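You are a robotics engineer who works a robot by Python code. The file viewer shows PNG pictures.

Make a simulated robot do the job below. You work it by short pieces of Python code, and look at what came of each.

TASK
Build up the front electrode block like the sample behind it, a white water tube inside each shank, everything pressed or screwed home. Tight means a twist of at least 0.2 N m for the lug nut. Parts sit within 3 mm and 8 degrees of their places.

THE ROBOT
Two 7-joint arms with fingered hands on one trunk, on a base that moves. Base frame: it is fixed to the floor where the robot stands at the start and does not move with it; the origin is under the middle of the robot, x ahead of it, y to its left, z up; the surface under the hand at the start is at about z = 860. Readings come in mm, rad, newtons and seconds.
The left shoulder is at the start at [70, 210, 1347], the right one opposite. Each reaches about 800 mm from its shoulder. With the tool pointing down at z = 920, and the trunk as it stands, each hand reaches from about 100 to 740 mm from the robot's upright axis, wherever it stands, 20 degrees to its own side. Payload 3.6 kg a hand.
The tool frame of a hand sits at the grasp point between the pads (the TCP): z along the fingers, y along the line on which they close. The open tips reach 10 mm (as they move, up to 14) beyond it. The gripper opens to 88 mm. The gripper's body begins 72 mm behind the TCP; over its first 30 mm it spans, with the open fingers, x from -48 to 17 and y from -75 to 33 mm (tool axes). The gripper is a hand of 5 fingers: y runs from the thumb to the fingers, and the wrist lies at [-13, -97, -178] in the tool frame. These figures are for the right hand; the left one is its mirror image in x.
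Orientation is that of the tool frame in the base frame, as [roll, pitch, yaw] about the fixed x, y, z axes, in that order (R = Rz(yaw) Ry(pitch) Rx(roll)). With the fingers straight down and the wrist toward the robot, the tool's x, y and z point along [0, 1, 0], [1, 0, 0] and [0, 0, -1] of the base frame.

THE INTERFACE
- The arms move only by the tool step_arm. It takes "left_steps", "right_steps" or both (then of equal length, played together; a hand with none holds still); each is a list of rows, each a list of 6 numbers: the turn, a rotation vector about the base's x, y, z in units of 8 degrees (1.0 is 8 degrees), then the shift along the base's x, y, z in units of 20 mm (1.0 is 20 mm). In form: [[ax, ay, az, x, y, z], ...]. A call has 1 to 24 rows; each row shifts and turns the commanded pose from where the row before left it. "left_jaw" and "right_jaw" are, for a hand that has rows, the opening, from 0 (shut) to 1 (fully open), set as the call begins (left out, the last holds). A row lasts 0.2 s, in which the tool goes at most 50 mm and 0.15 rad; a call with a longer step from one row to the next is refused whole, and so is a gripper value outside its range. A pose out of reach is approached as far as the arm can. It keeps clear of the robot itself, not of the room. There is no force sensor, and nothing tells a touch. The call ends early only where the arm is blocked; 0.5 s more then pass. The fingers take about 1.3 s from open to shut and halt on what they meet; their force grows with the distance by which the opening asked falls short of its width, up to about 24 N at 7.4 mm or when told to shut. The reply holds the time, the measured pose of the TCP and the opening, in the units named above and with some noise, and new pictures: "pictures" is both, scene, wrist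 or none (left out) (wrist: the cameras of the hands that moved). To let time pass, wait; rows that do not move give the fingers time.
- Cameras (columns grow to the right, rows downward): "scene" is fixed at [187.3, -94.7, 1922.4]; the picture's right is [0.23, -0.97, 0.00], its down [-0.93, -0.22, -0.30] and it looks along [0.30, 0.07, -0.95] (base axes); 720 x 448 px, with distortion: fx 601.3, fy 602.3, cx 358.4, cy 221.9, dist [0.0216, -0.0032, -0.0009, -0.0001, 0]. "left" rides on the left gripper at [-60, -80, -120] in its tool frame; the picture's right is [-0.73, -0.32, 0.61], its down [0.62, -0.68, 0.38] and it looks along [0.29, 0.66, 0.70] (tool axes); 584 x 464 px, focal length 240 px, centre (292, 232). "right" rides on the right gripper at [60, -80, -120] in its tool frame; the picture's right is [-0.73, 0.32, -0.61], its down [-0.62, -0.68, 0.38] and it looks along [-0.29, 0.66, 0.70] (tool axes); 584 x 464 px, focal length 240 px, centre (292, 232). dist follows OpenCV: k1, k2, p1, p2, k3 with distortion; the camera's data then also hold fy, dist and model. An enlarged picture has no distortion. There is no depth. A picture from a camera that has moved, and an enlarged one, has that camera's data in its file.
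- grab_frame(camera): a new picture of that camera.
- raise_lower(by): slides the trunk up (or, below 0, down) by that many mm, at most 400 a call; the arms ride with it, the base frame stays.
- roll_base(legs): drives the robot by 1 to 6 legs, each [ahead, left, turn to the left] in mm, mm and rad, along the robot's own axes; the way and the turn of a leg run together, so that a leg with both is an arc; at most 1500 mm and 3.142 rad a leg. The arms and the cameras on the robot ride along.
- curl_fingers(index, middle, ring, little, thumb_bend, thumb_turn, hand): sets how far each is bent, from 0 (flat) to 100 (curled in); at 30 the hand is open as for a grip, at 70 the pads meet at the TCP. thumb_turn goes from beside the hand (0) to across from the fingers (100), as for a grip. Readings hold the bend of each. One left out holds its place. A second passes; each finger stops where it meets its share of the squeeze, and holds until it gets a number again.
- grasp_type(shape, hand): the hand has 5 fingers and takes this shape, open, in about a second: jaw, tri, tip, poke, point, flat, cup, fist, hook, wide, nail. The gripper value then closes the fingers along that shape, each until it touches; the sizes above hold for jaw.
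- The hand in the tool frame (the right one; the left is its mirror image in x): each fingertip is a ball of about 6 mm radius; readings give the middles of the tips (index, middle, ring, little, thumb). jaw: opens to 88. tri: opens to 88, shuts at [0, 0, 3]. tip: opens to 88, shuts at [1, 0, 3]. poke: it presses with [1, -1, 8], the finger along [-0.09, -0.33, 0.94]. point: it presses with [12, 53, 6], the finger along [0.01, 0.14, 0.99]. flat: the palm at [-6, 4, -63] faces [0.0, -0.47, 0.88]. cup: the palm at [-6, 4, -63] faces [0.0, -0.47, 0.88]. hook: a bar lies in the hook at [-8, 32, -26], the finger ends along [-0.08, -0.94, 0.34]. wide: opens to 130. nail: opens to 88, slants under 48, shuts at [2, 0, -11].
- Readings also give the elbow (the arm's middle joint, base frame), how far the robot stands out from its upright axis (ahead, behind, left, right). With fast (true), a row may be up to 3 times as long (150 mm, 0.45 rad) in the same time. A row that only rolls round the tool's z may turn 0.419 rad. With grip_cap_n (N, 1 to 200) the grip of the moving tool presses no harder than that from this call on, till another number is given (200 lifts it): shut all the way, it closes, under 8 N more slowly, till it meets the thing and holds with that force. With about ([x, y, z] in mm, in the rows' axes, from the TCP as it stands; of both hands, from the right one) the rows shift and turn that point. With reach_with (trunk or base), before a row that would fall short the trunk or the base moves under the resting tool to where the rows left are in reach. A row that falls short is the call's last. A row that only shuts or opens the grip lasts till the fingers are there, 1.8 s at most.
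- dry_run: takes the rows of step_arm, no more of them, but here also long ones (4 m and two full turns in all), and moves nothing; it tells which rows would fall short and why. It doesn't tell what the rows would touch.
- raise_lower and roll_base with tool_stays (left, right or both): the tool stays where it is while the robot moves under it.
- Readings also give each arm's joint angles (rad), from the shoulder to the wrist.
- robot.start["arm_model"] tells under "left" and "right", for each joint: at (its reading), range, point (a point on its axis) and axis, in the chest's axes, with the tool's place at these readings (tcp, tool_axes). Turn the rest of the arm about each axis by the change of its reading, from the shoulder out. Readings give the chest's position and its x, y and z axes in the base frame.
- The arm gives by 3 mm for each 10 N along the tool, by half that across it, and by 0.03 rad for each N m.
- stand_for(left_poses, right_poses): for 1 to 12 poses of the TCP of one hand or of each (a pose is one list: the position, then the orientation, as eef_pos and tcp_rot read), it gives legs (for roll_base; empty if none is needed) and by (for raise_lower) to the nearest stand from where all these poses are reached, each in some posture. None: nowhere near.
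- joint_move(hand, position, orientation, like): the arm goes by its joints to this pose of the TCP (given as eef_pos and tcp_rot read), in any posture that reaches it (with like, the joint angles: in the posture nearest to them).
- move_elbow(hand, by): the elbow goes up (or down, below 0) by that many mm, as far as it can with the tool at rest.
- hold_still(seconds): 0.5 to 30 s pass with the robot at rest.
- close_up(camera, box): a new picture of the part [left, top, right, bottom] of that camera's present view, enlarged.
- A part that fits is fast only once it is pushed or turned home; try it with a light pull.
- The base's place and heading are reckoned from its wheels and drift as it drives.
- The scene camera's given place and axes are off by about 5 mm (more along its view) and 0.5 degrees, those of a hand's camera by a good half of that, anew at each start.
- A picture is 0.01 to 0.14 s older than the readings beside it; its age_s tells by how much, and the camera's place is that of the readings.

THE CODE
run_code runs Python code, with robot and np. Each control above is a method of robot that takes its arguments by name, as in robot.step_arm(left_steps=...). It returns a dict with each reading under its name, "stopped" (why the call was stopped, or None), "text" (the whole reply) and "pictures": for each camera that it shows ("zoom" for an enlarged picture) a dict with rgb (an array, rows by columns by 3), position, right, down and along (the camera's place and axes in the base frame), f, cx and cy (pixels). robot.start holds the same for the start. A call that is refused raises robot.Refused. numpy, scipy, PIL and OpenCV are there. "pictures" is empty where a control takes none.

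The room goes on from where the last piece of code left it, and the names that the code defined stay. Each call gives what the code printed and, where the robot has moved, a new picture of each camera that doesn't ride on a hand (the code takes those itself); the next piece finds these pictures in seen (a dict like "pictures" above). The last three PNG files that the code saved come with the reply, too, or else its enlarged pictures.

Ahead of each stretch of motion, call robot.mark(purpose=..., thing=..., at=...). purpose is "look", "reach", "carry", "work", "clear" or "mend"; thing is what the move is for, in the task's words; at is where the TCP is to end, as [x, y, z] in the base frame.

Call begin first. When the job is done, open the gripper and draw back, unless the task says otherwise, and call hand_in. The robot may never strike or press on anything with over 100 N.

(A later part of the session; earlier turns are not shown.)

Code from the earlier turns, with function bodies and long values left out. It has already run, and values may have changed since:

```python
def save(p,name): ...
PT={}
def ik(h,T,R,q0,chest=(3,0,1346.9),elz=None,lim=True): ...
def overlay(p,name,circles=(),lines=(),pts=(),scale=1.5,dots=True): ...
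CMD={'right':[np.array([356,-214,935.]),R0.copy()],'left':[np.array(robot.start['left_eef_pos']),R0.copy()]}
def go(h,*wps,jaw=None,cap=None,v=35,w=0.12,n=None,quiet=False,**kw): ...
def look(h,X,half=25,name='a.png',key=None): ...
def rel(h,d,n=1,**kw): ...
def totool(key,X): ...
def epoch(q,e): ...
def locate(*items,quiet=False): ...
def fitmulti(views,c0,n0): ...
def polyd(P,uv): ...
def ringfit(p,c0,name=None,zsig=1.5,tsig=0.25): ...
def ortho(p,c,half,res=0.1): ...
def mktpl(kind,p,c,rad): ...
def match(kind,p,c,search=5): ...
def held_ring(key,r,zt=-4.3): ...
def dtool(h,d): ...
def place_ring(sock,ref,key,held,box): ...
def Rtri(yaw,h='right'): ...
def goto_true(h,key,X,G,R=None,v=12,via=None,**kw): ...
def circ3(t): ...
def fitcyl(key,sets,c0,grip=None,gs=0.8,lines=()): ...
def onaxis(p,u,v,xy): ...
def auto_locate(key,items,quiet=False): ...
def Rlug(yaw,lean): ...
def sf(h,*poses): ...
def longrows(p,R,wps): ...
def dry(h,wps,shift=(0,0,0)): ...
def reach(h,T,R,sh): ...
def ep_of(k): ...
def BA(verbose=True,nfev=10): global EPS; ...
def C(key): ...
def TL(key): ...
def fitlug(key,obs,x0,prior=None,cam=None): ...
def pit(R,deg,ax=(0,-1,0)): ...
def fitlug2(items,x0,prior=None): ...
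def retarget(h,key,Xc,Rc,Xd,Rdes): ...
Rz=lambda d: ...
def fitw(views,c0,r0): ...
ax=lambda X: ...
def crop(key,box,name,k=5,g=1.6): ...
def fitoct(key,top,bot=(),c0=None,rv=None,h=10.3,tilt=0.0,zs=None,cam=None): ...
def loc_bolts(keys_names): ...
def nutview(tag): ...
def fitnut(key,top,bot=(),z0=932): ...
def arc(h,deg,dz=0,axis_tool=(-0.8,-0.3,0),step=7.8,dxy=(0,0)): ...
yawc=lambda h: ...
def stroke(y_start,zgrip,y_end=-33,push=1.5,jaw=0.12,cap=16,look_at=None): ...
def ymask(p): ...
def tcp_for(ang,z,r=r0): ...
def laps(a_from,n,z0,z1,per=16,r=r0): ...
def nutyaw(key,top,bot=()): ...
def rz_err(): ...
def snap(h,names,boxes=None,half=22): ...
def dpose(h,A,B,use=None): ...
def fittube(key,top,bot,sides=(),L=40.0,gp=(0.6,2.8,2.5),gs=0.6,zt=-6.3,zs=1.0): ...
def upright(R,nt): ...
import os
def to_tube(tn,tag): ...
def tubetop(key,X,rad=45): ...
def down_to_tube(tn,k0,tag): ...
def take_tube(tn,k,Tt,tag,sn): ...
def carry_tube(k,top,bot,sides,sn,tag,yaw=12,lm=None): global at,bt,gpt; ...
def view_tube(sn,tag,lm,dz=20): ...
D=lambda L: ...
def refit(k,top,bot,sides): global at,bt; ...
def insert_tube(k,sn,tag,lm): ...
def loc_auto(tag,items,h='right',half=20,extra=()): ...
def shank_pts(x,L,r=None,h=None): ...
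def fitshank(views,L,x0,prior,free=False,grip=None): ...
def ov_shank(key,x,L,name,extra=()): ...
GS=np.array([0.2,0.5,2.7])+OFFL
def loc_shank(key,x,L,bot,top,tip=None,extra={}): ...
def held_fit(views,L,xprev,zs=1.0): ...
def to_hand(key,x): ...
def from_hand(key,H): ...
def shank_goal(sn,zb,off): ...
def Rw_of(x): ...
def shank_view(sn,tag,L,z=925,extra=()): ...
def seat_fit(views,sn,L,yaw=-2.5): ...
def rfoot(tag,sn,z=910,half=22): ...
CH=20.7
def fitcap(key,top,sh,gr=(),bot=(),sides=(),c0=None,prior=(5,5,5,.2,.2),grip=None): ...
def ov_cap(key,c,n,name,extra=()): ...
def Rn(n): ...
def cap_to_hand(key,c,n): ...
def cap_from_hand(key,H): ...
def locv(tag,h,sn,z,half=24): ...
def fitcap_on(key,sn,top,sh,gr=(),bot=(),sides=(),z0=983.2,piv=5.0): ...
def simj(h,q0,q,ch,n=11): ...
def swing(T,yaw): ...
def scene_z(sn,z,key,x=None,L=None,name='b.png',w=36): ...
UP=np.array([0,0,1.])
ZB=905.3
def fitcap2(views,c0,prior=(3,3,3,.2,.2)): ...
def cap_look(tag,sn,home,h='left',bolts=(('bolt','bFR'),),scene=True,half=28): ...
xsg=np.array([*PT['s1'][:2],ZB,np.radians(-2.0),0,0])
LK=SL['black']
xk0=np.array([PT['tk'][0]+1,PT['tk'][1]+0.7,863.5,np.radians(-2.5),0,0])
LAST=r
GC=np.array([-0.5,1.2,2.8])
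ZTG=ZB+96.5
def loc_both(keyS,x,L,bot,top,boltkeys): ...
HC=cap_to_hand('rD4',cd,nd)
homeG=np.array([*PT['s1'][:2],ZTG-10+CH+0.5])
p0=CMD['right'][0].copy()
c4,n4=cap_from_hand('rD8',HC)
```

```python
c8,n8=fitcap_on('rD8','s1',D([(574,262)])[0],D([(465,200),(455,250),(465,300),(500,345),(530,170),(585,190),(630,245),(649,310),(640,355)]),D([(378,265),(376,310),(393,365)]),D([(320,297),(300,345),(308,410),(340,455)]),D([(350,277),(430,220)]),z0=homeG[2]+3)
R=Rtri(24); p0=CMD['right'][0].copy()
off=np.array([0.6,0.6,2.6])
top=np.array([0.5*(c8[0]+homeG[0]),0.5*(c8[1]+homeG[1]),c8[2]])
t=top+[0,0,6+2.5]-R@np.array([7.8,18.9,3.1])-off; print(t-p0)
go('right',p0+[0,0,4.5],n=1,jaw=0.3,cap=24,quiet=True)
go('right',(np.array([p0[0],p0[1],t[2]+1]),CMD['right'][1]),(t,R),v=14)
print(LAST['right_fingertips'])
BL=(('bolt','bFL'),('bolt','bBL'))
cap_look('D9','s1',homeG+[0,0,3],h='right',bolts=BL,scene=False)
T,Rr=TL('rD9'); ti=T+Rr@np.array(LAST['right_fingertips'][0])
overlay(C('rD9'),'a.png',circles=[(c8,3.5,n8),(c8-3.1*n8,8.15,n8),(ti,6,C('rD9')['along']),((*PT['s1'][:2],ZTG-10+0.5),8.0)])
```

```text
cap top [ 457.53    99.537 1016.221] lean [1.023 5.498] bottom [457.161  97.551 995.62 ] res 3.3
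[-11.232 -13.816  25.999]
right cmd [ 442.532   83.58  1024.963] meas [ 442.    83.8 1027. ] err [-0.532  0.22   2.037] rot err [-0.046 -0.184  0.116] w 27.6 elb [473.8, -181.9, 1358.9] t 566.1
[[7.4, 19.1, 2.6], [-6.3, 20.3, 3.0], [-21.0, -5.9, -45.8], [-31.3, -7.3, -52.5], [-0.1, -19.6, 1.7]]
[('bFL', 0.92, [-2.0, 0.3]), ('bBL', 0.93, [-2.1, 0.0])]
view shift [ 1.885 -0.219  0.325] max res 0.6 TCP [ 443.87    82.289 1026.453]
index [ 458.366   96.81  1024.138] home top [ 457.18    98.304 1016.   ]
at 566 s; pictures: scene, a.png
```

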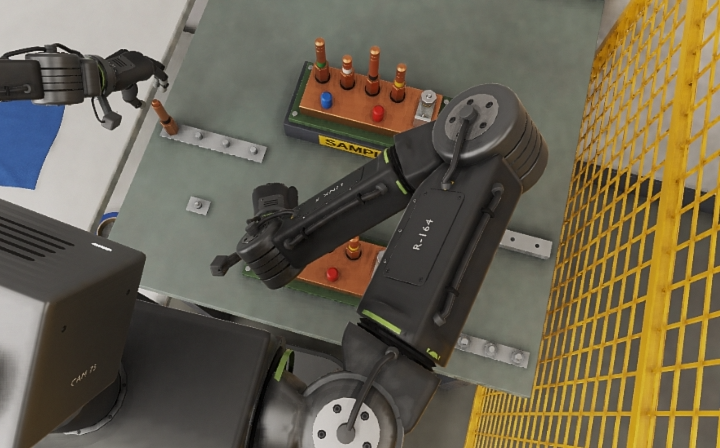

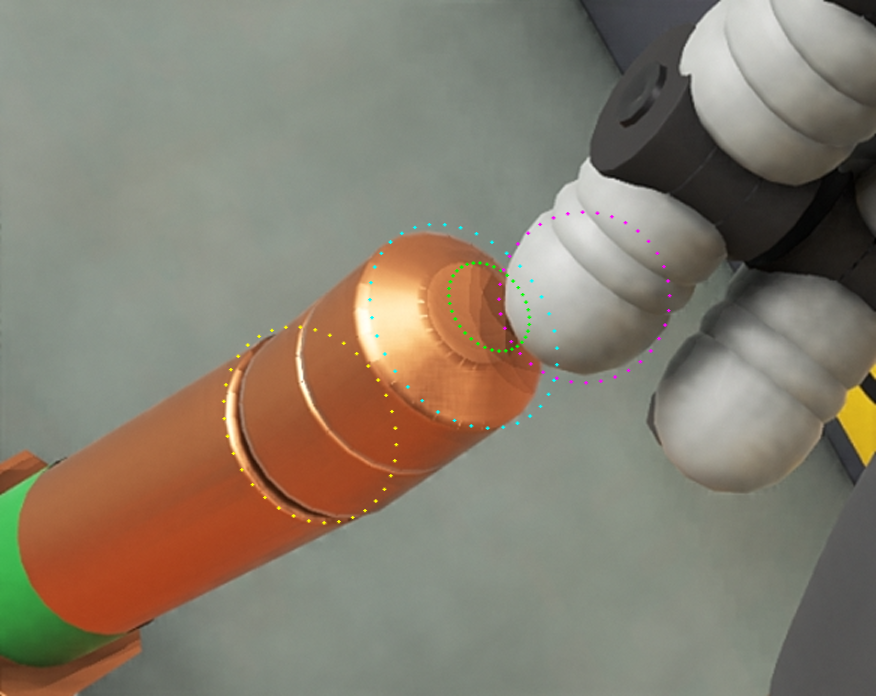

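```python
c9,n9=fitcap_on('rD9','s1',D([(472,314)])[0],D([(375,262),(362,310),(372,355),(410,402),(460,425),(425,233),(470,245),(538,380),(520,415)]),D([(315,310),(299,355),(310,405),(355,455),(410,474)]),D([(262,348),(243,390),(250,445),(290,495),(340,517)]),D([(340,287),(450,458)]),z0=homeG[2]+2)
ti_=ti+np.array([0.3,0.4,0])   # ball as seen
d=np.array([*(0.5*(c9[:2]+homeG[:2])-ti_[:2]),0]); print(d, ti[2]-6-c9[2])
p0=CMD['right'][0].copy(); ty=CMD['right'][1][:,1]*[1,1,0]
dz=ti[2]-6-homeG[2]
go('right',p0+d+[0,0,-2],p0+d+0.4*ty+[0,0,-dz-1],p0+d+1.4*ty+[0,0,-dz-9.5],v=3.2,n=6)
r=robot.hold_still(seconds=0.5); LAST=r; print(r['right_fingertips'],r['right_eef_pos'])
cap_look('D10','s1',homeG,h='right',bolts=BL,scene=False)
```

```text
cap top [ 457.939   99.657 1014.615] lean [1.119 5.567] bottom [457.535  97.646 994.017] res 3.5
[-1.107  1.77   0.   ] 3.5231452195210977
right cmd [ 442.703   85.92  1010.325] meas [ 444.1   86.1 1019.7] err [1.397 0.18  9.375] rot err [ 0.553 -1.108  0.044] w 26.8 elb [474.2, -173.5, 1349.4] t 567.9
[[7.0, 18.7, 3.2], [-6.3, 20.3, 3.0], [-21.0, -5.9, -45.8], [-31.3, -7.3, -52.5], [-0.1, -19.6, 1.7]] [444.1, 86.1, 1019.8]
[('bFL', 0.93, [-1.1, -0.5]), ('bBL', 0.94, [-0.9, -1.0])]
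view shift [ 1.093  0.675 -0.211] max res 0.9 TCP [ 444.071   85.246 1020.732]
index [ 458.508   99.188 1018.256] home top [ 457.18    98.304 1013.   ]
at 568 s; pictures: scene, a.png
```

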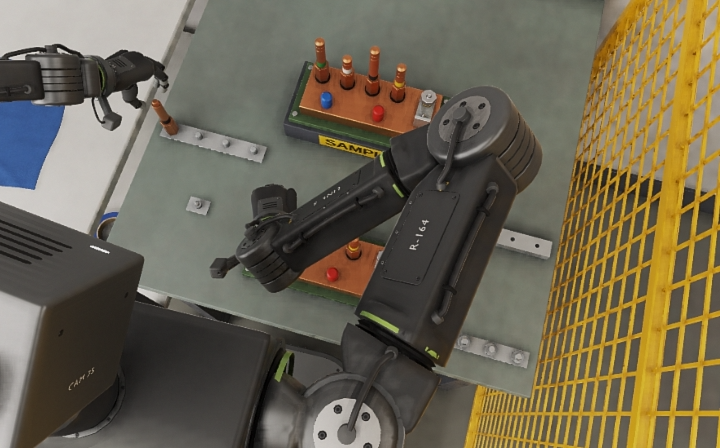

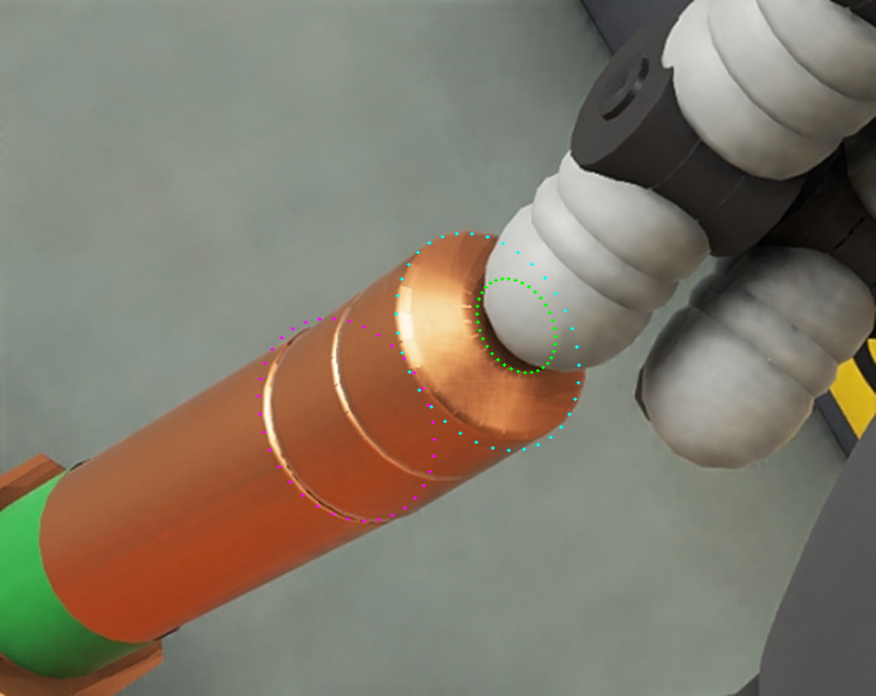

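```python
rel('right',[-0.9,-1.0,-2.5],n=2)
cap_look('D11','s1',homeG,h='right',bolts=BL,scene=False); os.rename('a.png','b.png')
robot.mark(purpose='work',thing='light pull on the copper cap of the green shank',at=[455.5,97.5,1007])
R=CMD['right'][1]; p0=CMD['right'][0].copy()
off=np.array([0.9,-0.6,2.6])
tg=homeG-[0,0,9.5]-R@np.array([-0.3,1.5,2.8])-off; print(tg)
go('right',np.array([p0[0],p0[1],1023.5]),np.array([tg[0],tg[1],1022.5]),tg,v=10)
cap_look('D12','s1',homeG,h='right',bolts=BL,scene=False); print(totool('rD12',homeG-[0,0,9.5]))
```

```text
right cmd [ 441.803   84.92  1007.825] meas [ 443.4   85.9 1021. ] err [ 1.597  0.98  13.175] rot err [ 0.953 -1.306 -0.003] w 27.5 elb [474.3, -176.0, 1351.0] t 569.3
[('bFL', 0.92, [-1.2, 0.8]), ('bBL', 0.93, [-1.3, 0.2])]
view shift [ 1.152 -0.585  0.166] max res 1.2 TCP [ 444.393   84.243 1019.57 ]
index [ 458.229   98.653 1016.859] home top [ 457.18    98.304 1013.   ]
[ 454.666   98.635 1003.64 ]
right cmd [ 454.666   98.635 1003.64 ] meas [ 452.8   98.  1007.9] err [-1.866 -0.635  4.26 ] rot err [-0.075 -0.259  0.176] w 27.8 elb [477.7, -165.5, 1342.5] t 571.2
[('bFL', 0.9, [-0.5, 0.6]), ('bBL', 0.94, [-0.6, 0.2])]
view shift [ 0.477 -0.452  0.147] max res 0.9 TCP [ 453.911   97.651 1005.877]
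index [ 467.71   111.828 1003.189] home top [ 457.18    98.304 1013.   ]
[-0.642  3.168  2.513]
at 571 s; pictures: scene, b.png, a.png
```

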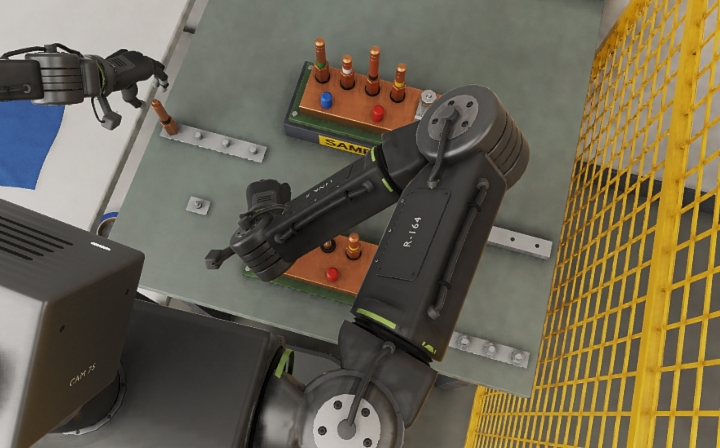

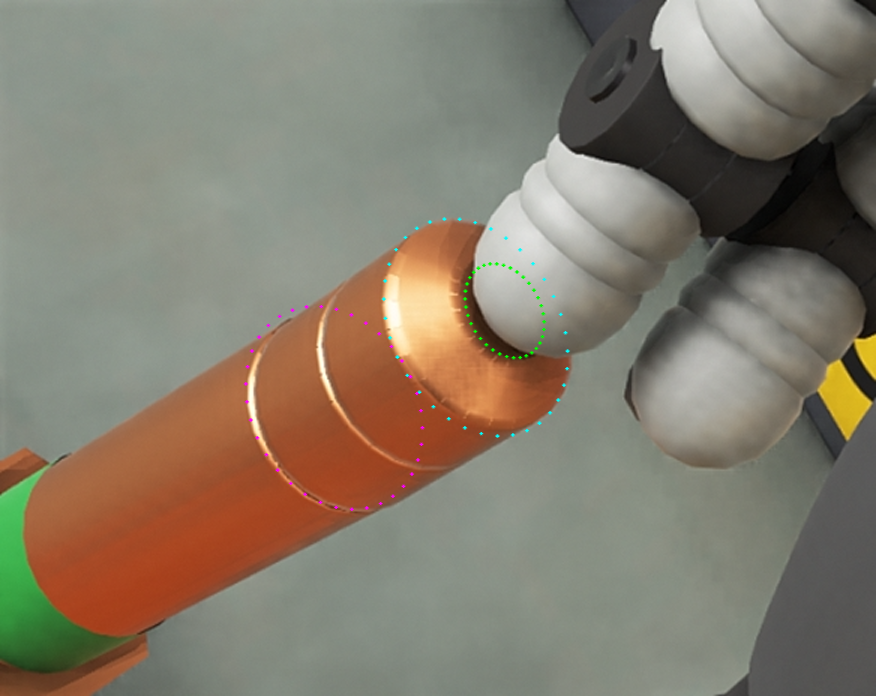

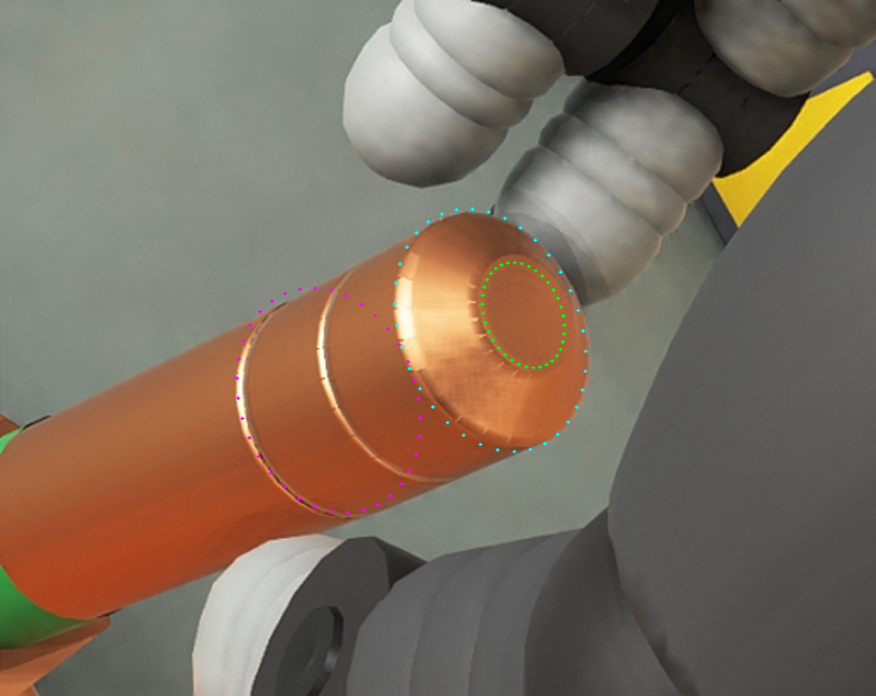

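```python
rel('right',[1.4,0.4,0],n=1,jaw=0.1,cap=8); print(LAST['right_fingertips'])
rel('right',[0,0,4.5],n=2); print(LAST['right_fingertips'])
r=robot.hold_still(seconds=0.5); LAST=r; print(r['right_fingertips'],r['right_eef_pos'])
cap_look('D13','s1',homeG,h='right',bolts=BL,scene=False)
look('right',(*PT['s1'][:2],922),half=30,name='b.png',key='rD13f'); ov_shank('rD13f',xsg+[0,0,0.5,0,0,0],96.5,'b.png')
```

```text
right cmd [ 456.066   99.035 1003.64 ] meas [ 454.    99.6 1006.5] err [-2.066  0.565  2.86 ] rot err [-0.075 -0.259  0.176] w 13.3 elb [477.7, -165.5, 1342.5] t 572.0
[[7.1, 12.3, 2.7], [-6.6, 12.8, 3.9], [-21.0, -5.9, -45.8], [-31.3, -7.3, -52.5], [-0.3, -13.2, 2.3]]
right cmd [ 456.066   99.035 1008.14 ] meas [ 455.6   99.3 1010.1] err [-0.466  0.265  1.96 ] rot err [-0.122 -0.155  0.171] w 14.2 elb [475.3, -165.8, 1342.3] t 573.0
[[6.9, 11.0, 2.8], [-8.0, 10.3, 2.9], [-21.5, -5.7, -52.5], [-29.6, -5.7, -56.9], [-0.2, -11.3, 1.2]]
[[6.7, 10.3, 3.0], [-8.0, 10.3, 2.9], [-20.8, -5.3, -53.8], [-30.6, -5.4, -59.1], [-0.3, -11.1, 2.4]] [455.8, 99.3, 1010.4]
[('bFL', 0.91, [-0.6, 0.3]), ('bBL', 0.95, [-0.4, -0.2])]
view shift [ 0.623 -0.106 -0.317] max res 1.0 TCP [ 457.09    97.707 1009.471]
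index [ 463.872  107.969 1006.525] home top [ 457.18    98.304 1013.   ]
at 573 s; pictures: scene, a.png, b.png
```

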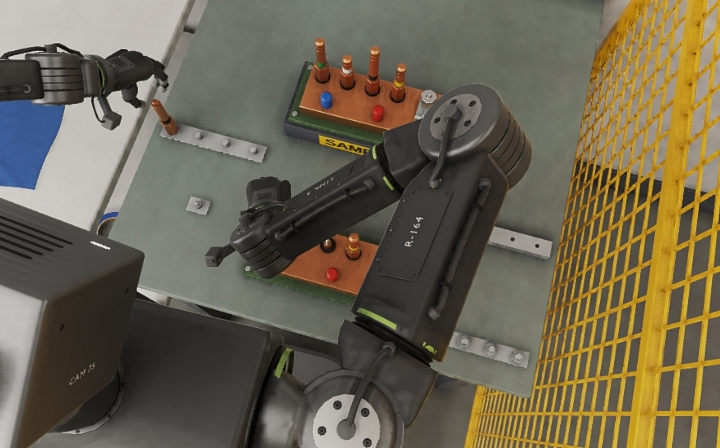

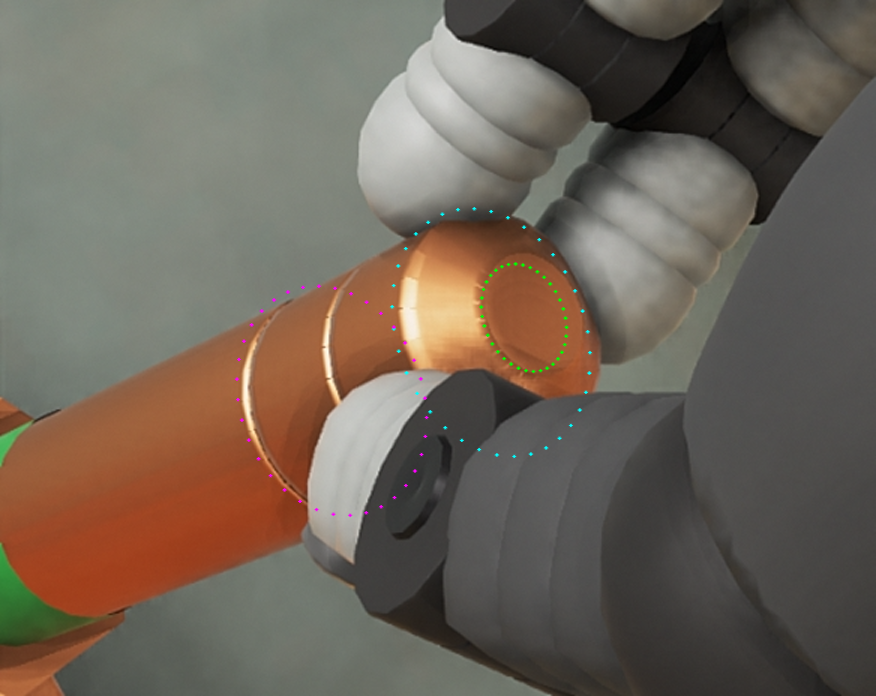

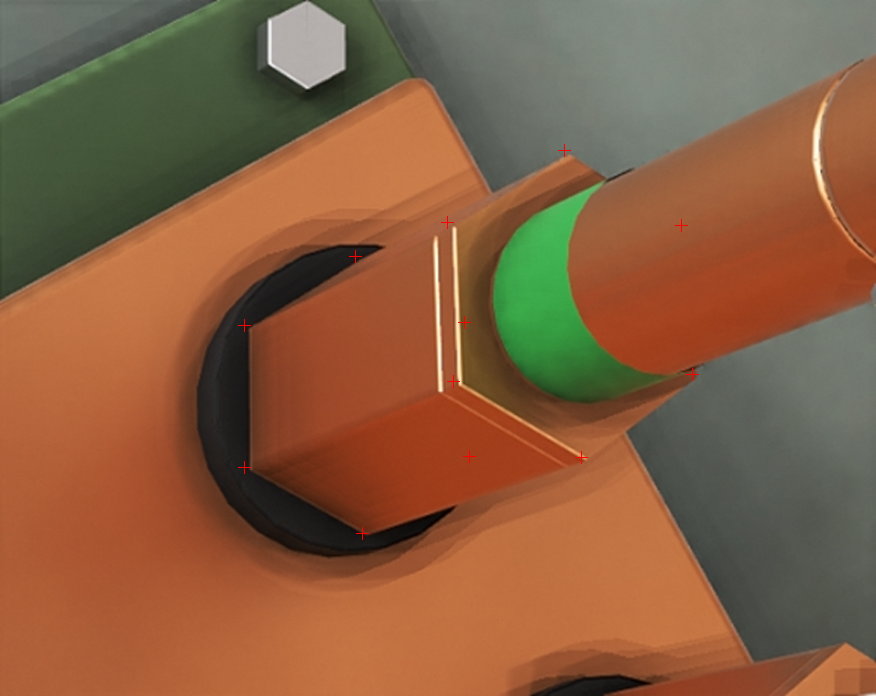

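```python
robot.mark(purpose='clear',thing='copper cap on the green shank',at=[457,98,1030])
p0=CMD['right'][0].copy(); Ra=CMD['right'][1].copy()
c3=PT['cap3'].copy(); R3=Rtri(-8); print(c3)
t=c3+[0,0,-9+26]-R3@GC-np.array([-0.8,0.3,3.5])
wp1=[(p0+[0,0,22],Ra),(np.array([540,20,1028.]),Rtri(14)),(np.array([598,-125,985.]),Rtri(-4))]
wp2=[(np.array([645,-200,945.]),R3),(t+[-6,0,12],R3),(t,R3)]
print(dry('right',wp1+wp2+[(t-[0,0,26],R3)]))
go('right',p0,n=1,jaw=0.3,cap=12,quiet=True)
robot.mark(purpose='reach',thing='copper cap for the black shank',at=[691,-206,875])
go('right',*wp1,v=35); print(LAST['stands out'],LAST['right_joint angles'])
```

```text
[ 691.447 -206.169  880.851]
['every row is in reach']
right cmd [ 598. -125.  985.] meas [ 596.1 -124.4  987.2] err [-1.9  0.6  2.2] rot err [0.003 0.08  0.261] w 26.5 elb [371.3, -338.1, 1318.2] t 578.2
[563.0, 267.0, 539.0, 523.0] [1.491, 0.965, -2.126, 2.025, 0.419, -0.993, 1.656]
at 578 s; pictures: scene
```

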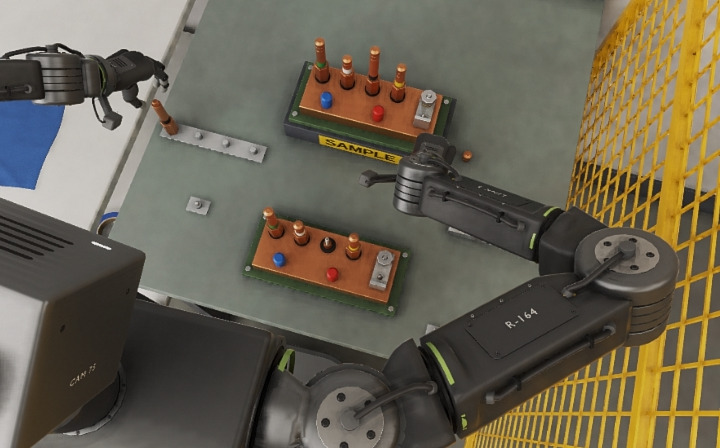

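```python
q0=np.array(LAST['right_joint angles']); ch=np.array(LAST['chest position'])
def swing2(T,yaw):
    R=Rtri(yaw); qq=q0.copy(); out=[]
    for elz in (1360,1330,1300,1270,1240,1210,1180):
        qq,e,el=ik('right',np.array(T,float),R,qq,chest=ch,elz=elz); out.append((int(el[0]),int(el[1]),int(el[2])))
    return out
for T in ((620,-165,965),(645,-195,935),(665,-203,920),(691,-206,901),(691,-206,875)):
    for yaw in (-8,-22): print(T,yaw,swing2(T,yaw))
print({k:PT[k].round() for k in PT if k.startswith('S')})
```

```text
(620, -165, 965) -8 [(402, -311, 1359), (380, -331, 1330), (360, -343, 1300), (340, -349, 1270), (322, -349, 1240), (304, -344, 1210), (288, -333, 1180)]
(620, -165, 965) -22 [(417, -293, 1359), (397, -315, 1330), (377, -329, 1300), (359, -336, 1270), (340, -337, 1240), (323, -333, 1210), (305, -323, 1180)]
(645, -195, 935) -8 [(411, -301, 1345), (398, -314, 1330), (374, -332, 1300), (352, -341, 1270), (332, -343, 1240), (314, -339, 1210), (297, -328, 1180)]
(645, -195, 935) -22 [(425, -284, 1346), (412, -299, 1330), (389, -318, 1300), (368, -328, 1270), (348, -332, 1240), (329, -329, 1210), (312, -320, 1180)]
(665, -203, 920) -8 [(421, -288, 1333), (418, -292, 1330), (392, -315, 1300), (369, -327, 1270), (349, -331, 1240), (330, -329, 1210), (312, -319, 1180)]
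(665, -203, 920) -22 [(432, -272, 1333), (429, -276, 1330), (405, -301, 1300), (383, -315, 1270), (363, -320, 1240), (344, -319, 1210), (326, -310, 1180)]
(691, -206, 901) -8 [(434, -266, 1315), (434, -266, 1315), (420, -282, 1300), (396, -302, 1270), (374, -310, 1240), (354, -310, 1210), (336, -302, 1180)]
(691, -206, 901) -22 [(443, -251, 1315), (443, -251, 1314), (431, -268, 1300), (408, -288, 1270), (386, -298, 1240), (366, -299, 1210), (348, -293, 1180)]
(691, -206, 875) -8 [(438, -255, 1294), (438, -255, 1294), (438, -255, 1294), (414, -280, 1270), (389, -295, 1240), (366, -300, 1210), (345, -295, 1180)]
(691, -206, 875) -22 [(446, -240, 1294), (446, -240, 1293), (446, -240, 1293), (424, -266, 1270), (400, -283, 1240), (377, -288, 1210), (357, -285, 1180)]
{'SbBL': array([776., 117., 926.]), 'SbBR': array([ 764., -145.,  926.]), 'SbFR': array([ 665., -140.,  926.]), 'Sblue': array([696.,  64., 978.]), 'ScFR': array([ 669., -131.,  950.]), 'Sg': array([ 746.,   85., 1063.]), 'Sk': array([ 742.,   -8., 1078.]), 'Snut': array([ 738., -110.,  978.]), 'Sred': array([692., -30., 976.]), 'Sw': array([ 745.,   38., 1032.]), 'Sy': array([ 740.,  -55., 1047.]), 'SbFL': array([676., 122., 926.])}
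at 578 s; pictures: none, as the robot has not moved
```

```python
R3=Rtri(-18)
t=c3+[0,0,-9+26]-R3@GC-np.array([-1.2,0.3,3.0])
wp2=[(np.array([625,-165,960.]),Rtri(-16)),(np.array([668,-201,925.]),R3),(t,R3)]
print(dry('right',wp2+[(t-[0,0,26],R3)]))
go('right',*wp2,v=30); print(LAST['stands out'],LAST['right_joint angles'])
look('right',c3-[0,0,9],half=30,name='a.png',key='rF0'); ov_cap('rF0',c3,UP,'a.png')
save(robot.grab_frame(camera='right')['pictures']['right'],'b.png')
```

```text
['every row is in reach']
right cmd [ 691.615 -205.492  897.592] meas [ 691.  -205.7  902.7] err [-0.615 -0.208  5.108] rot err [-0.032  0.094  0.224] w 26.5 elb [400.3, -294.8, 1272.9] t 580.2
[633.0, 267.0, 540.0, 480.0] [1.314, 0.768, -2.089, 1.379, 0.536, -0.728, 1.686]
at 580 s; pictures: scene, a.png, b.png
```

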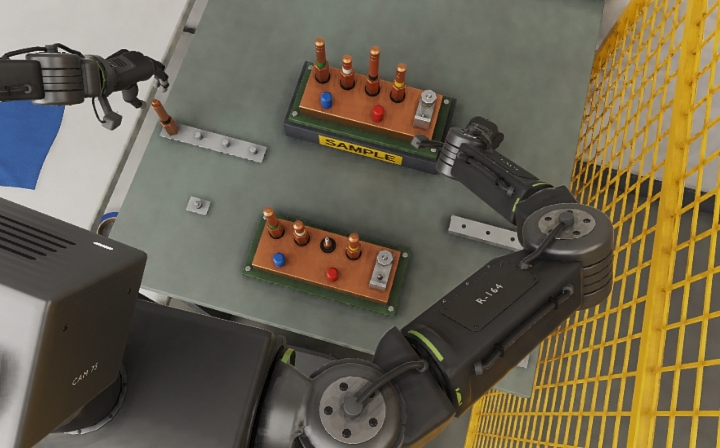

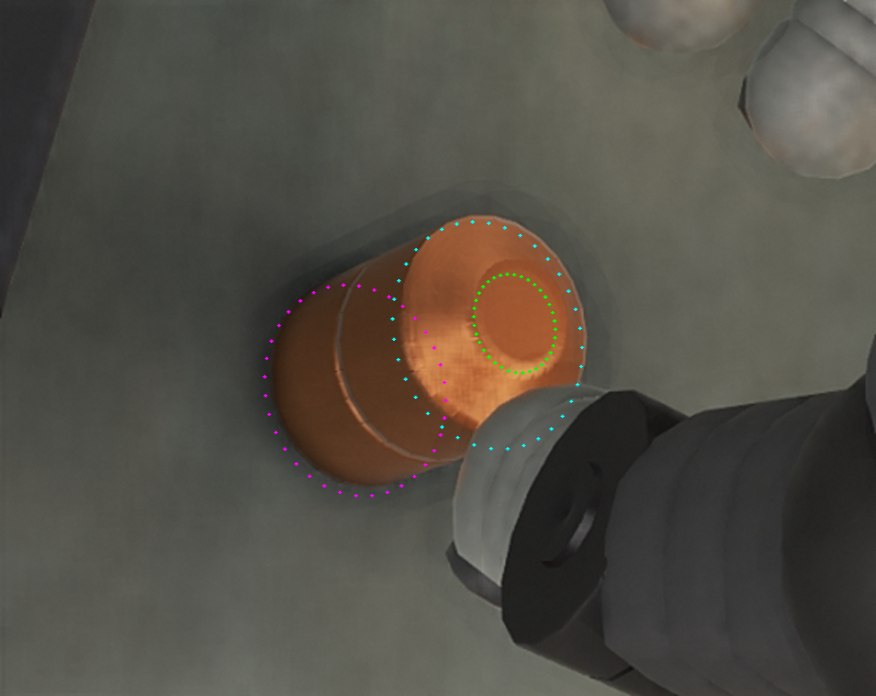

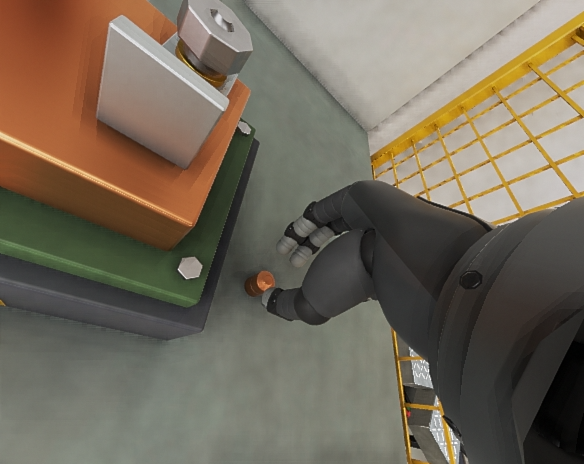

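```python
ql=np.array(LAST['left_joint angles']); print(ql)
for yaw in (-25,-42):
    R=Rtri(yaw,'left')
    for T in ((617.8,353.4,959),(617.8,353.4,992),(453,4.3,1046),(453,4.3,1000)):
        res=[]
        for elz in (1250,1300,1350):
            q,e,el=ik('left',np.array(T,float),R,ql,chest=ch,elz=elz); res.append((q[[2,3,5,6]].round(2).tolist(),round(e,1),int(el[2])))
        print(yaw,T,res)
    print(dry('left',[((617.8,353.4,959),R),((617.8,353.4,992),R),((540,120,1048),R),((500,6,1048),R),((453,4.3,1046),R),((453,4.3,998),R)]))
```

```text
[ 1.613  1.045 -2.21   1.894  0.667 -0.49   1.002]
-25 (617.8, 353.4, 959) [([-1.48, 1.79, -0.61, 0.63], np.float64(0.0), 1250), ([-2.02, 1.79, -0.48, 0.97], np.float64(0.0), 1300), ([-2.48, 1.79, -0.37, 1.53], np.float64(0.0), 1349)]
-25 (617.8, 353.4, 992) [([-1.31, 1.87, -0.72, 0.54], np.float64(0.0), 1250), ([-1.86, 1.87, -0.57, 0.79], np.float64(0.0), 1300), ([-2.34, 1.87, -0.44, 1.15], np.float64(0.0), 1349)]
-25 (453, 4.3, 1046) [([-1.98, 2.09, -1.41, 1.84], np.float64(1.0), 1321), ([-1.99, 2.09, -1.41, 1.85], np.float64(0.3), 1323), ([-2.05, 2.09, -1.35, 1.94], np.float64(0.0), 1349)]
-25 (453, 4.3, 1000) [([-2.02, 2.01, -1.41, 1.8], np.float64(0.4), 1272), ([-2.09, 2.01, -1.36, 1.9], np.float64(0.0), 1299), ([-2.22, 2.01, -1.24, 2.09], np.float64(0.0), 1349)]
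['every row is in reach']
-42 (617.8, 353.4, 959) [([-1.44, 1.7, -0.52, -0.06], np.float64(0.0), 1250), ([-2.0, 1.7, -0.31, 0.13], np.float64(0.0), 1300), ([-2.49, 1.7, -0.1, 0.84], np.float64(0.0), 1350)]
-42 (617.8, 353.4, 992) [([-1.27, 1.77, -0.64, -0.08], np.float64(0.0), 1250), ([-1.83, 1.77, -0.45, 0.06], np.float64(0.0), 1300), ([-2.34, 1.77, -0.23, 0.28], np.float64(0.0), 1350)]
-42 (453, 4.3, 1046) [([-1.78, 2.13, -1.34, 1.32], np.float64(0.0), 1250), ([-1.92, 2.13, -1.24, 1.49], np.float64(0.0), 1300), ([-2.06, 2.13, -1.14, 1.67], np.float64(0.0), 1349)]
-42 (453, 4.3, 1000) [([-1.93, 2.04, -1.23, 1.43], np.float64(0.0), 1250), ([-2.09, 2.04, -1.14, 1.63], np.float64(0.0), 1299), ([-2.24, 2.04, -1.04, 1.85], np.float64(0.0), 1349)]
['every row is in reach']
at 580 s; pictures: scene
```

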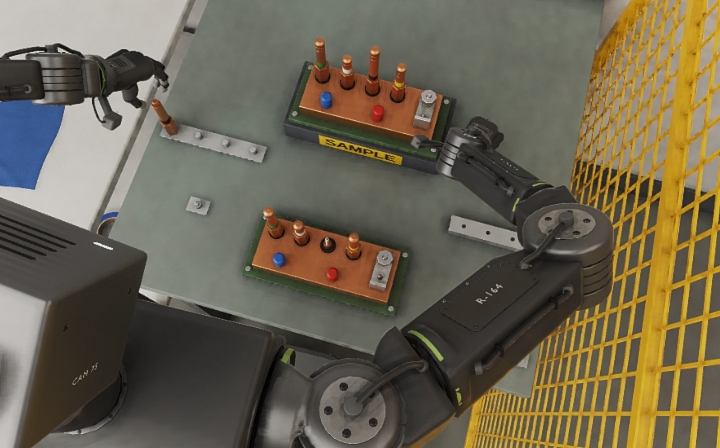

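```python
L=LK
look('left',(xk0[0],xk0[1],920),half=72,name='a.png',key='lK1b')
xk=fitshank([('lK1b',D([(634,377),(630,445),(572,468)]),D([(493,297),(547,336),(541,411),(478,441)]),D([(248,276)])[0])],L,xk0,np.array([5,5,2,.2,.02,.02]))
ov_shank('lK1b',xk,L,'b.png')
B,Tp,tp,nS=shank_pts(xk,L); neck=tp-17.5*nS
robot.mark(purpose='reach',thing='black shank',at=[617,353.4,960])
RK=Rtri(-38,'left')
goto_true('left','lK1b',neck,GS,R=RK,v=12)
look('left',(xk[0],xk[1],920),half=68,name='a.png',key='lK2'); ov_shank('lK2',xk,L,'a.png'); print(totool('lK2',neck),LAST['left_fingertips'])
```

```text
bottom [618.414 353.701 861.958] yaw -3.6 lean [-0.065 -0.116] [] res 1.0
left cmd [617.975 353.675 955.469] meas [618.8 355.2 956.7] err [0.825 1.525 1.231] rot err [ 0.032  0.222 -0.231] w 28.5 elb [365.6, 563.4, 1322.5] t 581.7
[-1.615 -0.434  0.426] [[-8.3, 20.8, 3.8], [7.9, 20.8, 3.2], [20.9, -6.2, -46.7], [30.4, -6.7, -52.0], [0.1, -21.8, 2.9]]
at 582 s; pictures: scene, b.png, a.png
```

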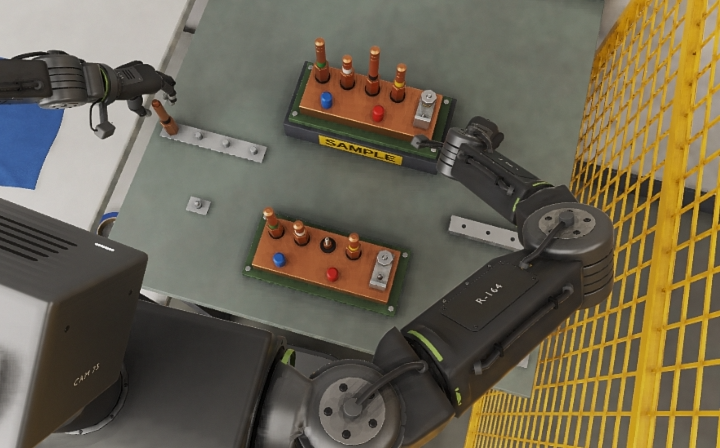

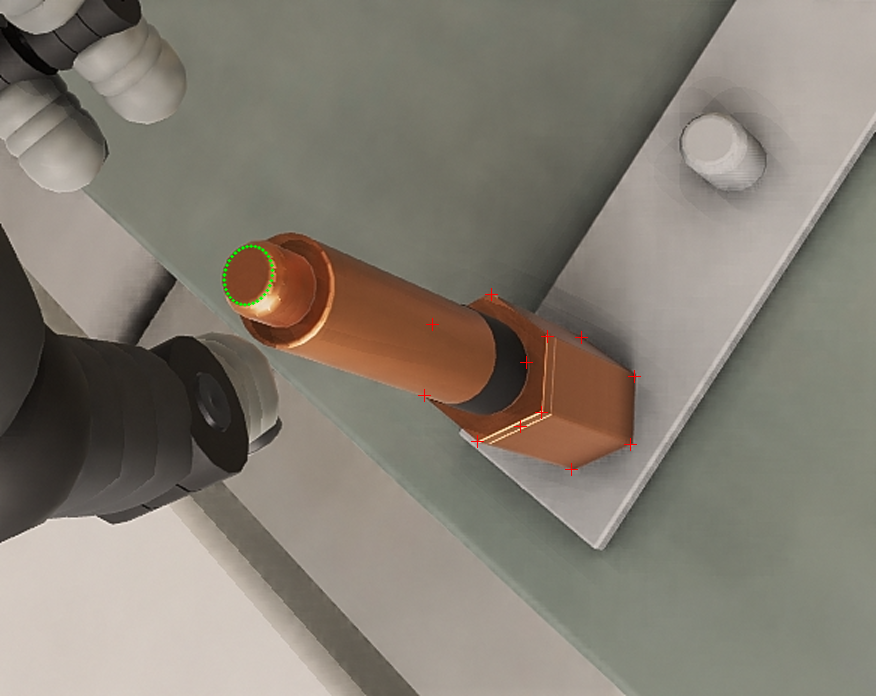

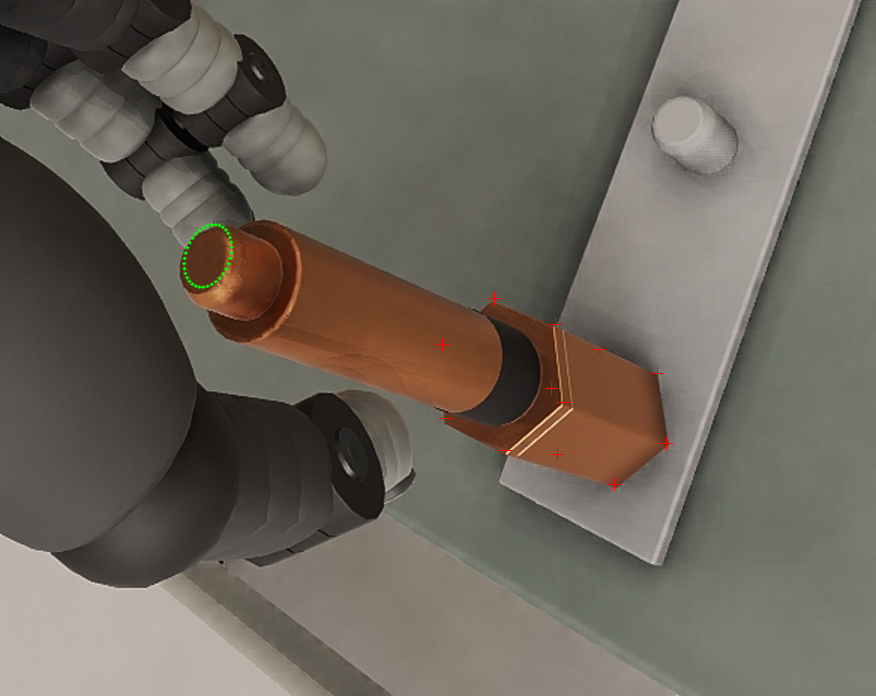

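```python
loc_shank('lK2',xk,L,D([(657,376),(667,443),(615,486)]),D([(492,303),(554,326),(562,404),(507,453),(445,421)]),tip=D([(207,259)])[0])
print(totool('lK2',neck))
goto_true('left','lK2',neck,np.array([-0.3,-0.5,1.0]),n=2,jaw=0.07,cap=14); print(LAST['left_fingertips'])
look('left',(xk[0],xk[1],945),half=45,name='a.png',key='lK2b'); ov_shank('lK2b',xk,L,'a.png')
PT['gtmp']=np.array([xk[0],xk[1],940]); scene_z('gtmp',945,'sK2',name='b.png',w=40)
```

```text
view shift [-0.056 -0.381  0.141] max res 1.1 TCP [619.57  354.126 957.097]
[-1.288 -0.63   0.575]
left cmd [617.242 352.974 955.855] meas [617.8 353.5 955.7] err [ 0.558  0.526 -0.155] rot err [-0.119  0.123 -0.238] w 12.2 elb [366.2, 561.2, 1321.7] t 583.5
[[-7.6, 11.3, 3.6], [7.6, 10.0, 2.1], [20.0, -6.2, -51.7], [31.1, -5.7, -56.9], [-0.5, -10.3, 1.9]]
at 583 s; pictures: scene, a.png, b.png
```

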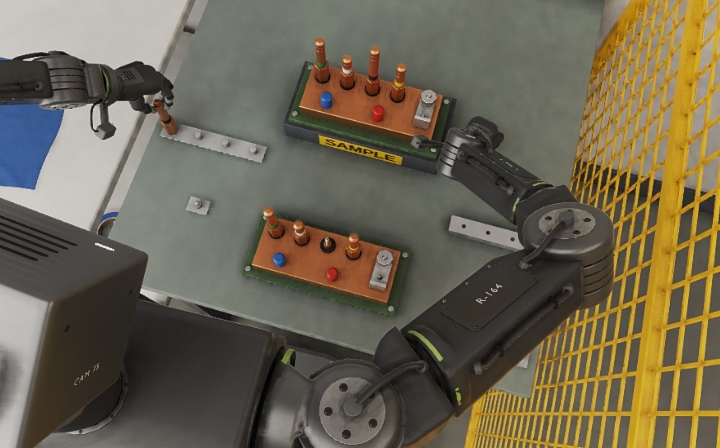

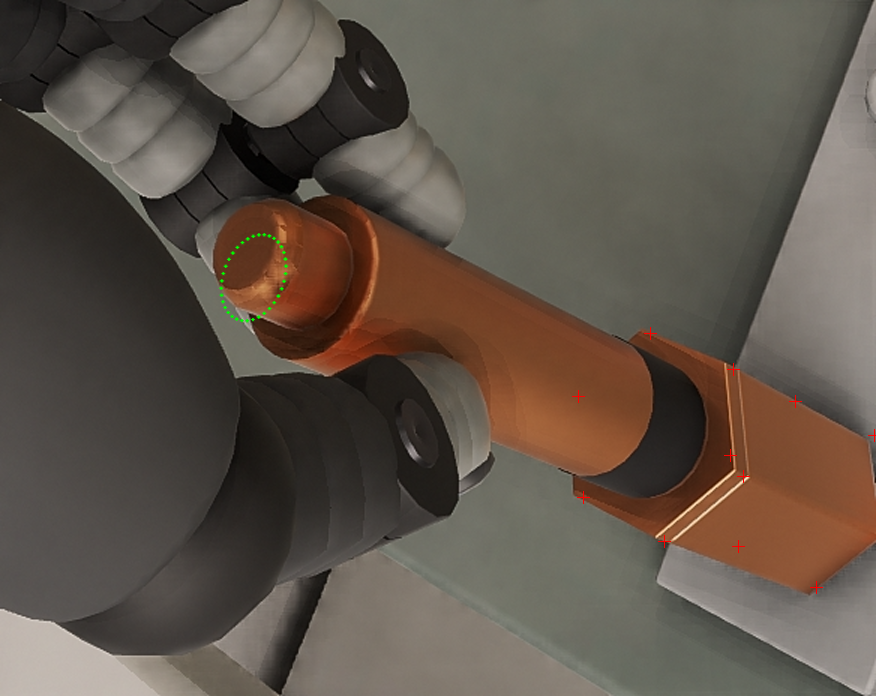

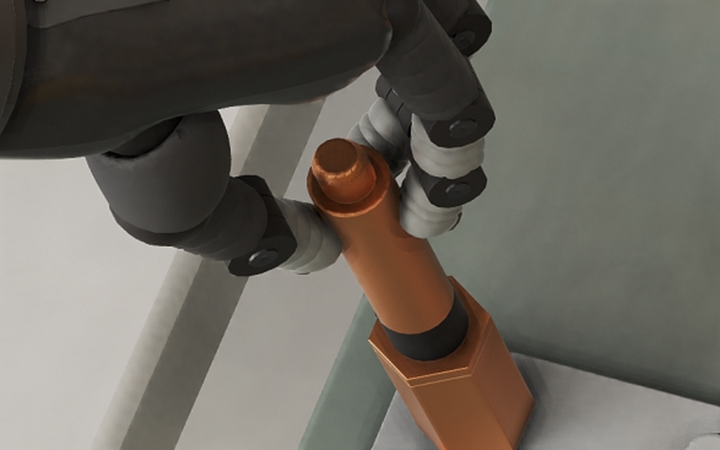

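```python
robot.mark(purpose='carry',thing='black shank to the third socket',at=[453,4,1001])
rel('left',[0,0,32],n=4); print(LAST['left_fingertips'])
look('left',(xk[0],xk[1],952),half=68,name='a.png',key='lK3'); x3=xk+[0,0,32,0,0,0]; ov_shank('lK3',x3,L,'a.png')
scene_z('gtmp',955,'sK3',x3,L,name='b.png',w=44)
```

```text
left cmd [617.242 352.974 987.855] meas [618.2 354.4 989.2] err [0.958 1.426 1.345] rot err [ 0.086  0.107 -0.176] w 9.6 elb [351.9, 573.6, 1332.2] t 585.5
[[-9.2, 9.9, 3.7], [6.8, 7.5, 1.6], [21.2, -4.7, -55.2], [30.2, -3.5, -59.3], [-0.4, -10.6, 1.8]]
at 586 s; pictures: scene, a.png, b.png
```

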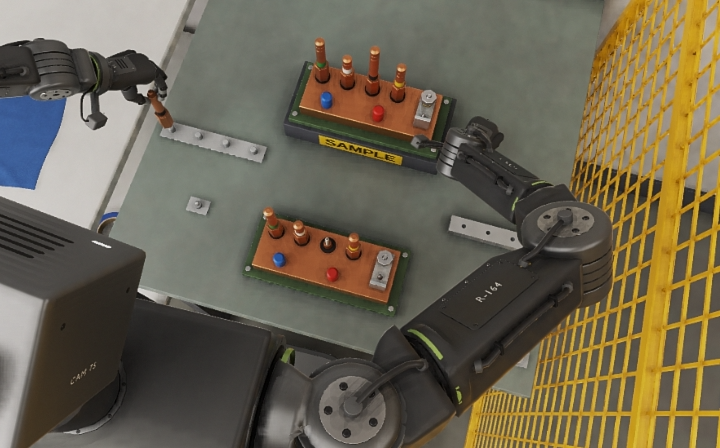

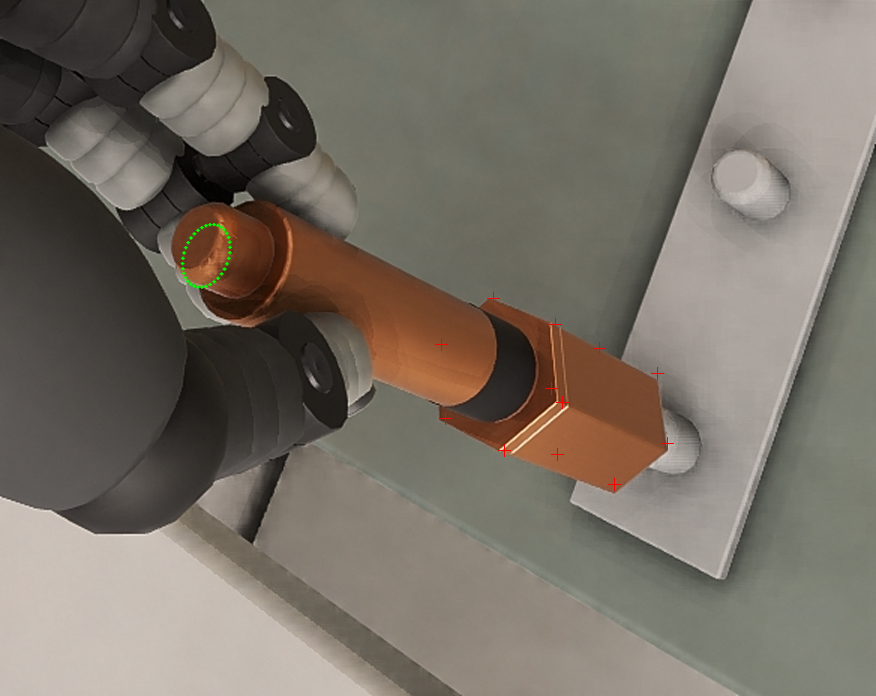

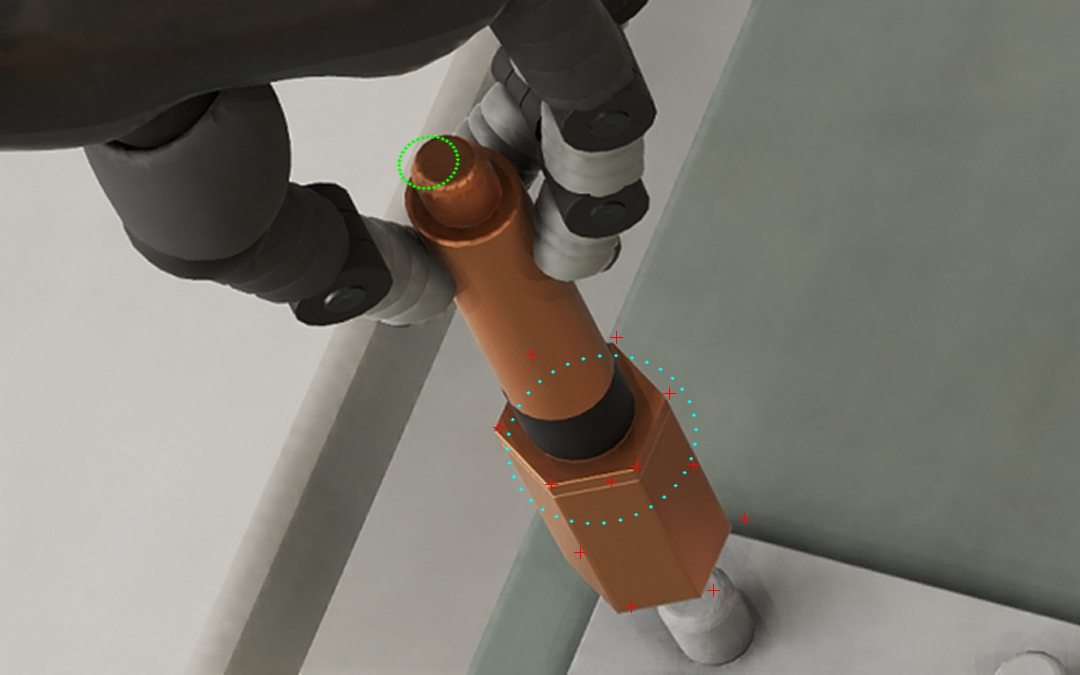

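```python
v3=('lK3',D([(657,380),(667,449),(615,492)]),D([(489,300),(551,324),(557,403),(503,451),(440,418)]),D([(198,238)])[0])
x3=fitshank([v3],L,x3,np.array([6,6,2,.2,.1,.1]))
x3s=fitshank([('sK3',D([(620,613),(699,596),(731,528)]),D([(496,431),(551,486),(634,469),(665,398)]),D([(440,159)])[0])],L,x3,np.array([6,6,1,.2,.1,.1]))
x3[3]=0.5*(x3[3]+x3s[3]); HS=to_hand('lK3',x3); print(HS[0])
t,Rd=shank_goal('s3',949,np.array([0.3,-1.0,1.2]))
wp=[(np.array([595,310,1015.]),Rd),(np.array([545,120,t[2]+4]),Rd),(np.array([505,t[1]+14,t[2]+4]),Rd),(np.array([480,t[1]+1,t[2]+2]),Rd),(t,Rd)]
print(t,dry('left',wp+[(t-[0,0,50],Rd)]))
go('left',*wp,v=28); print(LAST['left_fingertips'],LAST['left_joint angles'])
r=robot.hold_still(seconds=0.5); LAST=r
look('left',(*PT['s3'][:2],980),half=76,name='a.png',key='lK4')
loc_auto('K4',[('bolt','bFL'),('bolt','bFR'),('bolt','bBR')],h='left')
homeY=np.array([*PT['s4'][:2],ZB+71.1+CH]); homeW=np.array([*PT['s2'][:2],ZB+56.3+CH])
x4=from_hand('lK4',HS); print(x4[:3],np.degrees(x4[3:])); ov_shank('lK4',x4,L,'a.png',extra=[(PT['u3'],3),(PT['s3']-[0,0,15],13.85),(homeW,3.5),(homeY,3.5)])
scene_z('s3',965,'sK4',x4,L,name='b.png',w=40)
```

```text
bottom [617.788 355.022 894.445] yaw -2.6 lean [ 1.348 -1.547] [] res 1.1
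bottom [616.664 355.116 894.301] yaw -2.5 lean [ 1.313 -1.746] [] res 1.2
[-4.179 -4.473 95.042]
[ 451.992    7.127 1043.019] ['every row is in reach']
left cmd [ 451.992    7.127 1043.019] meas [ 453.6    6.5 1042.6] err [ 1.608 -0.627 -0.419] rot err [0.02  0.062 0.055] w 9.3 elb [474.6, 350.7, 1269.1] t 590.0
[[-7.1, 10.4, 4.0], [6.8, 7.5, 1.6], [21.2, -4.7, -55.2], [30.2, -3.5, -59.3], [-0.4, -10.6, 1.8]] [1.339, 0.187, -1.869, 2.159, 0.466, -1.356, 1.499]
[('bFR', 0.82, [-0.1, 0.0]), ('bBR', 0.36, [-1.0, -0.8])]
view shift [0.095 0.005 0.009] max res 0.0 TCP [ 454.062    7.029 1042.289]
[454.494   5.142 947.07 ] [-2.663 -0.029  0.083]
at 591 s; pictures: scene, a.png, b.png
```

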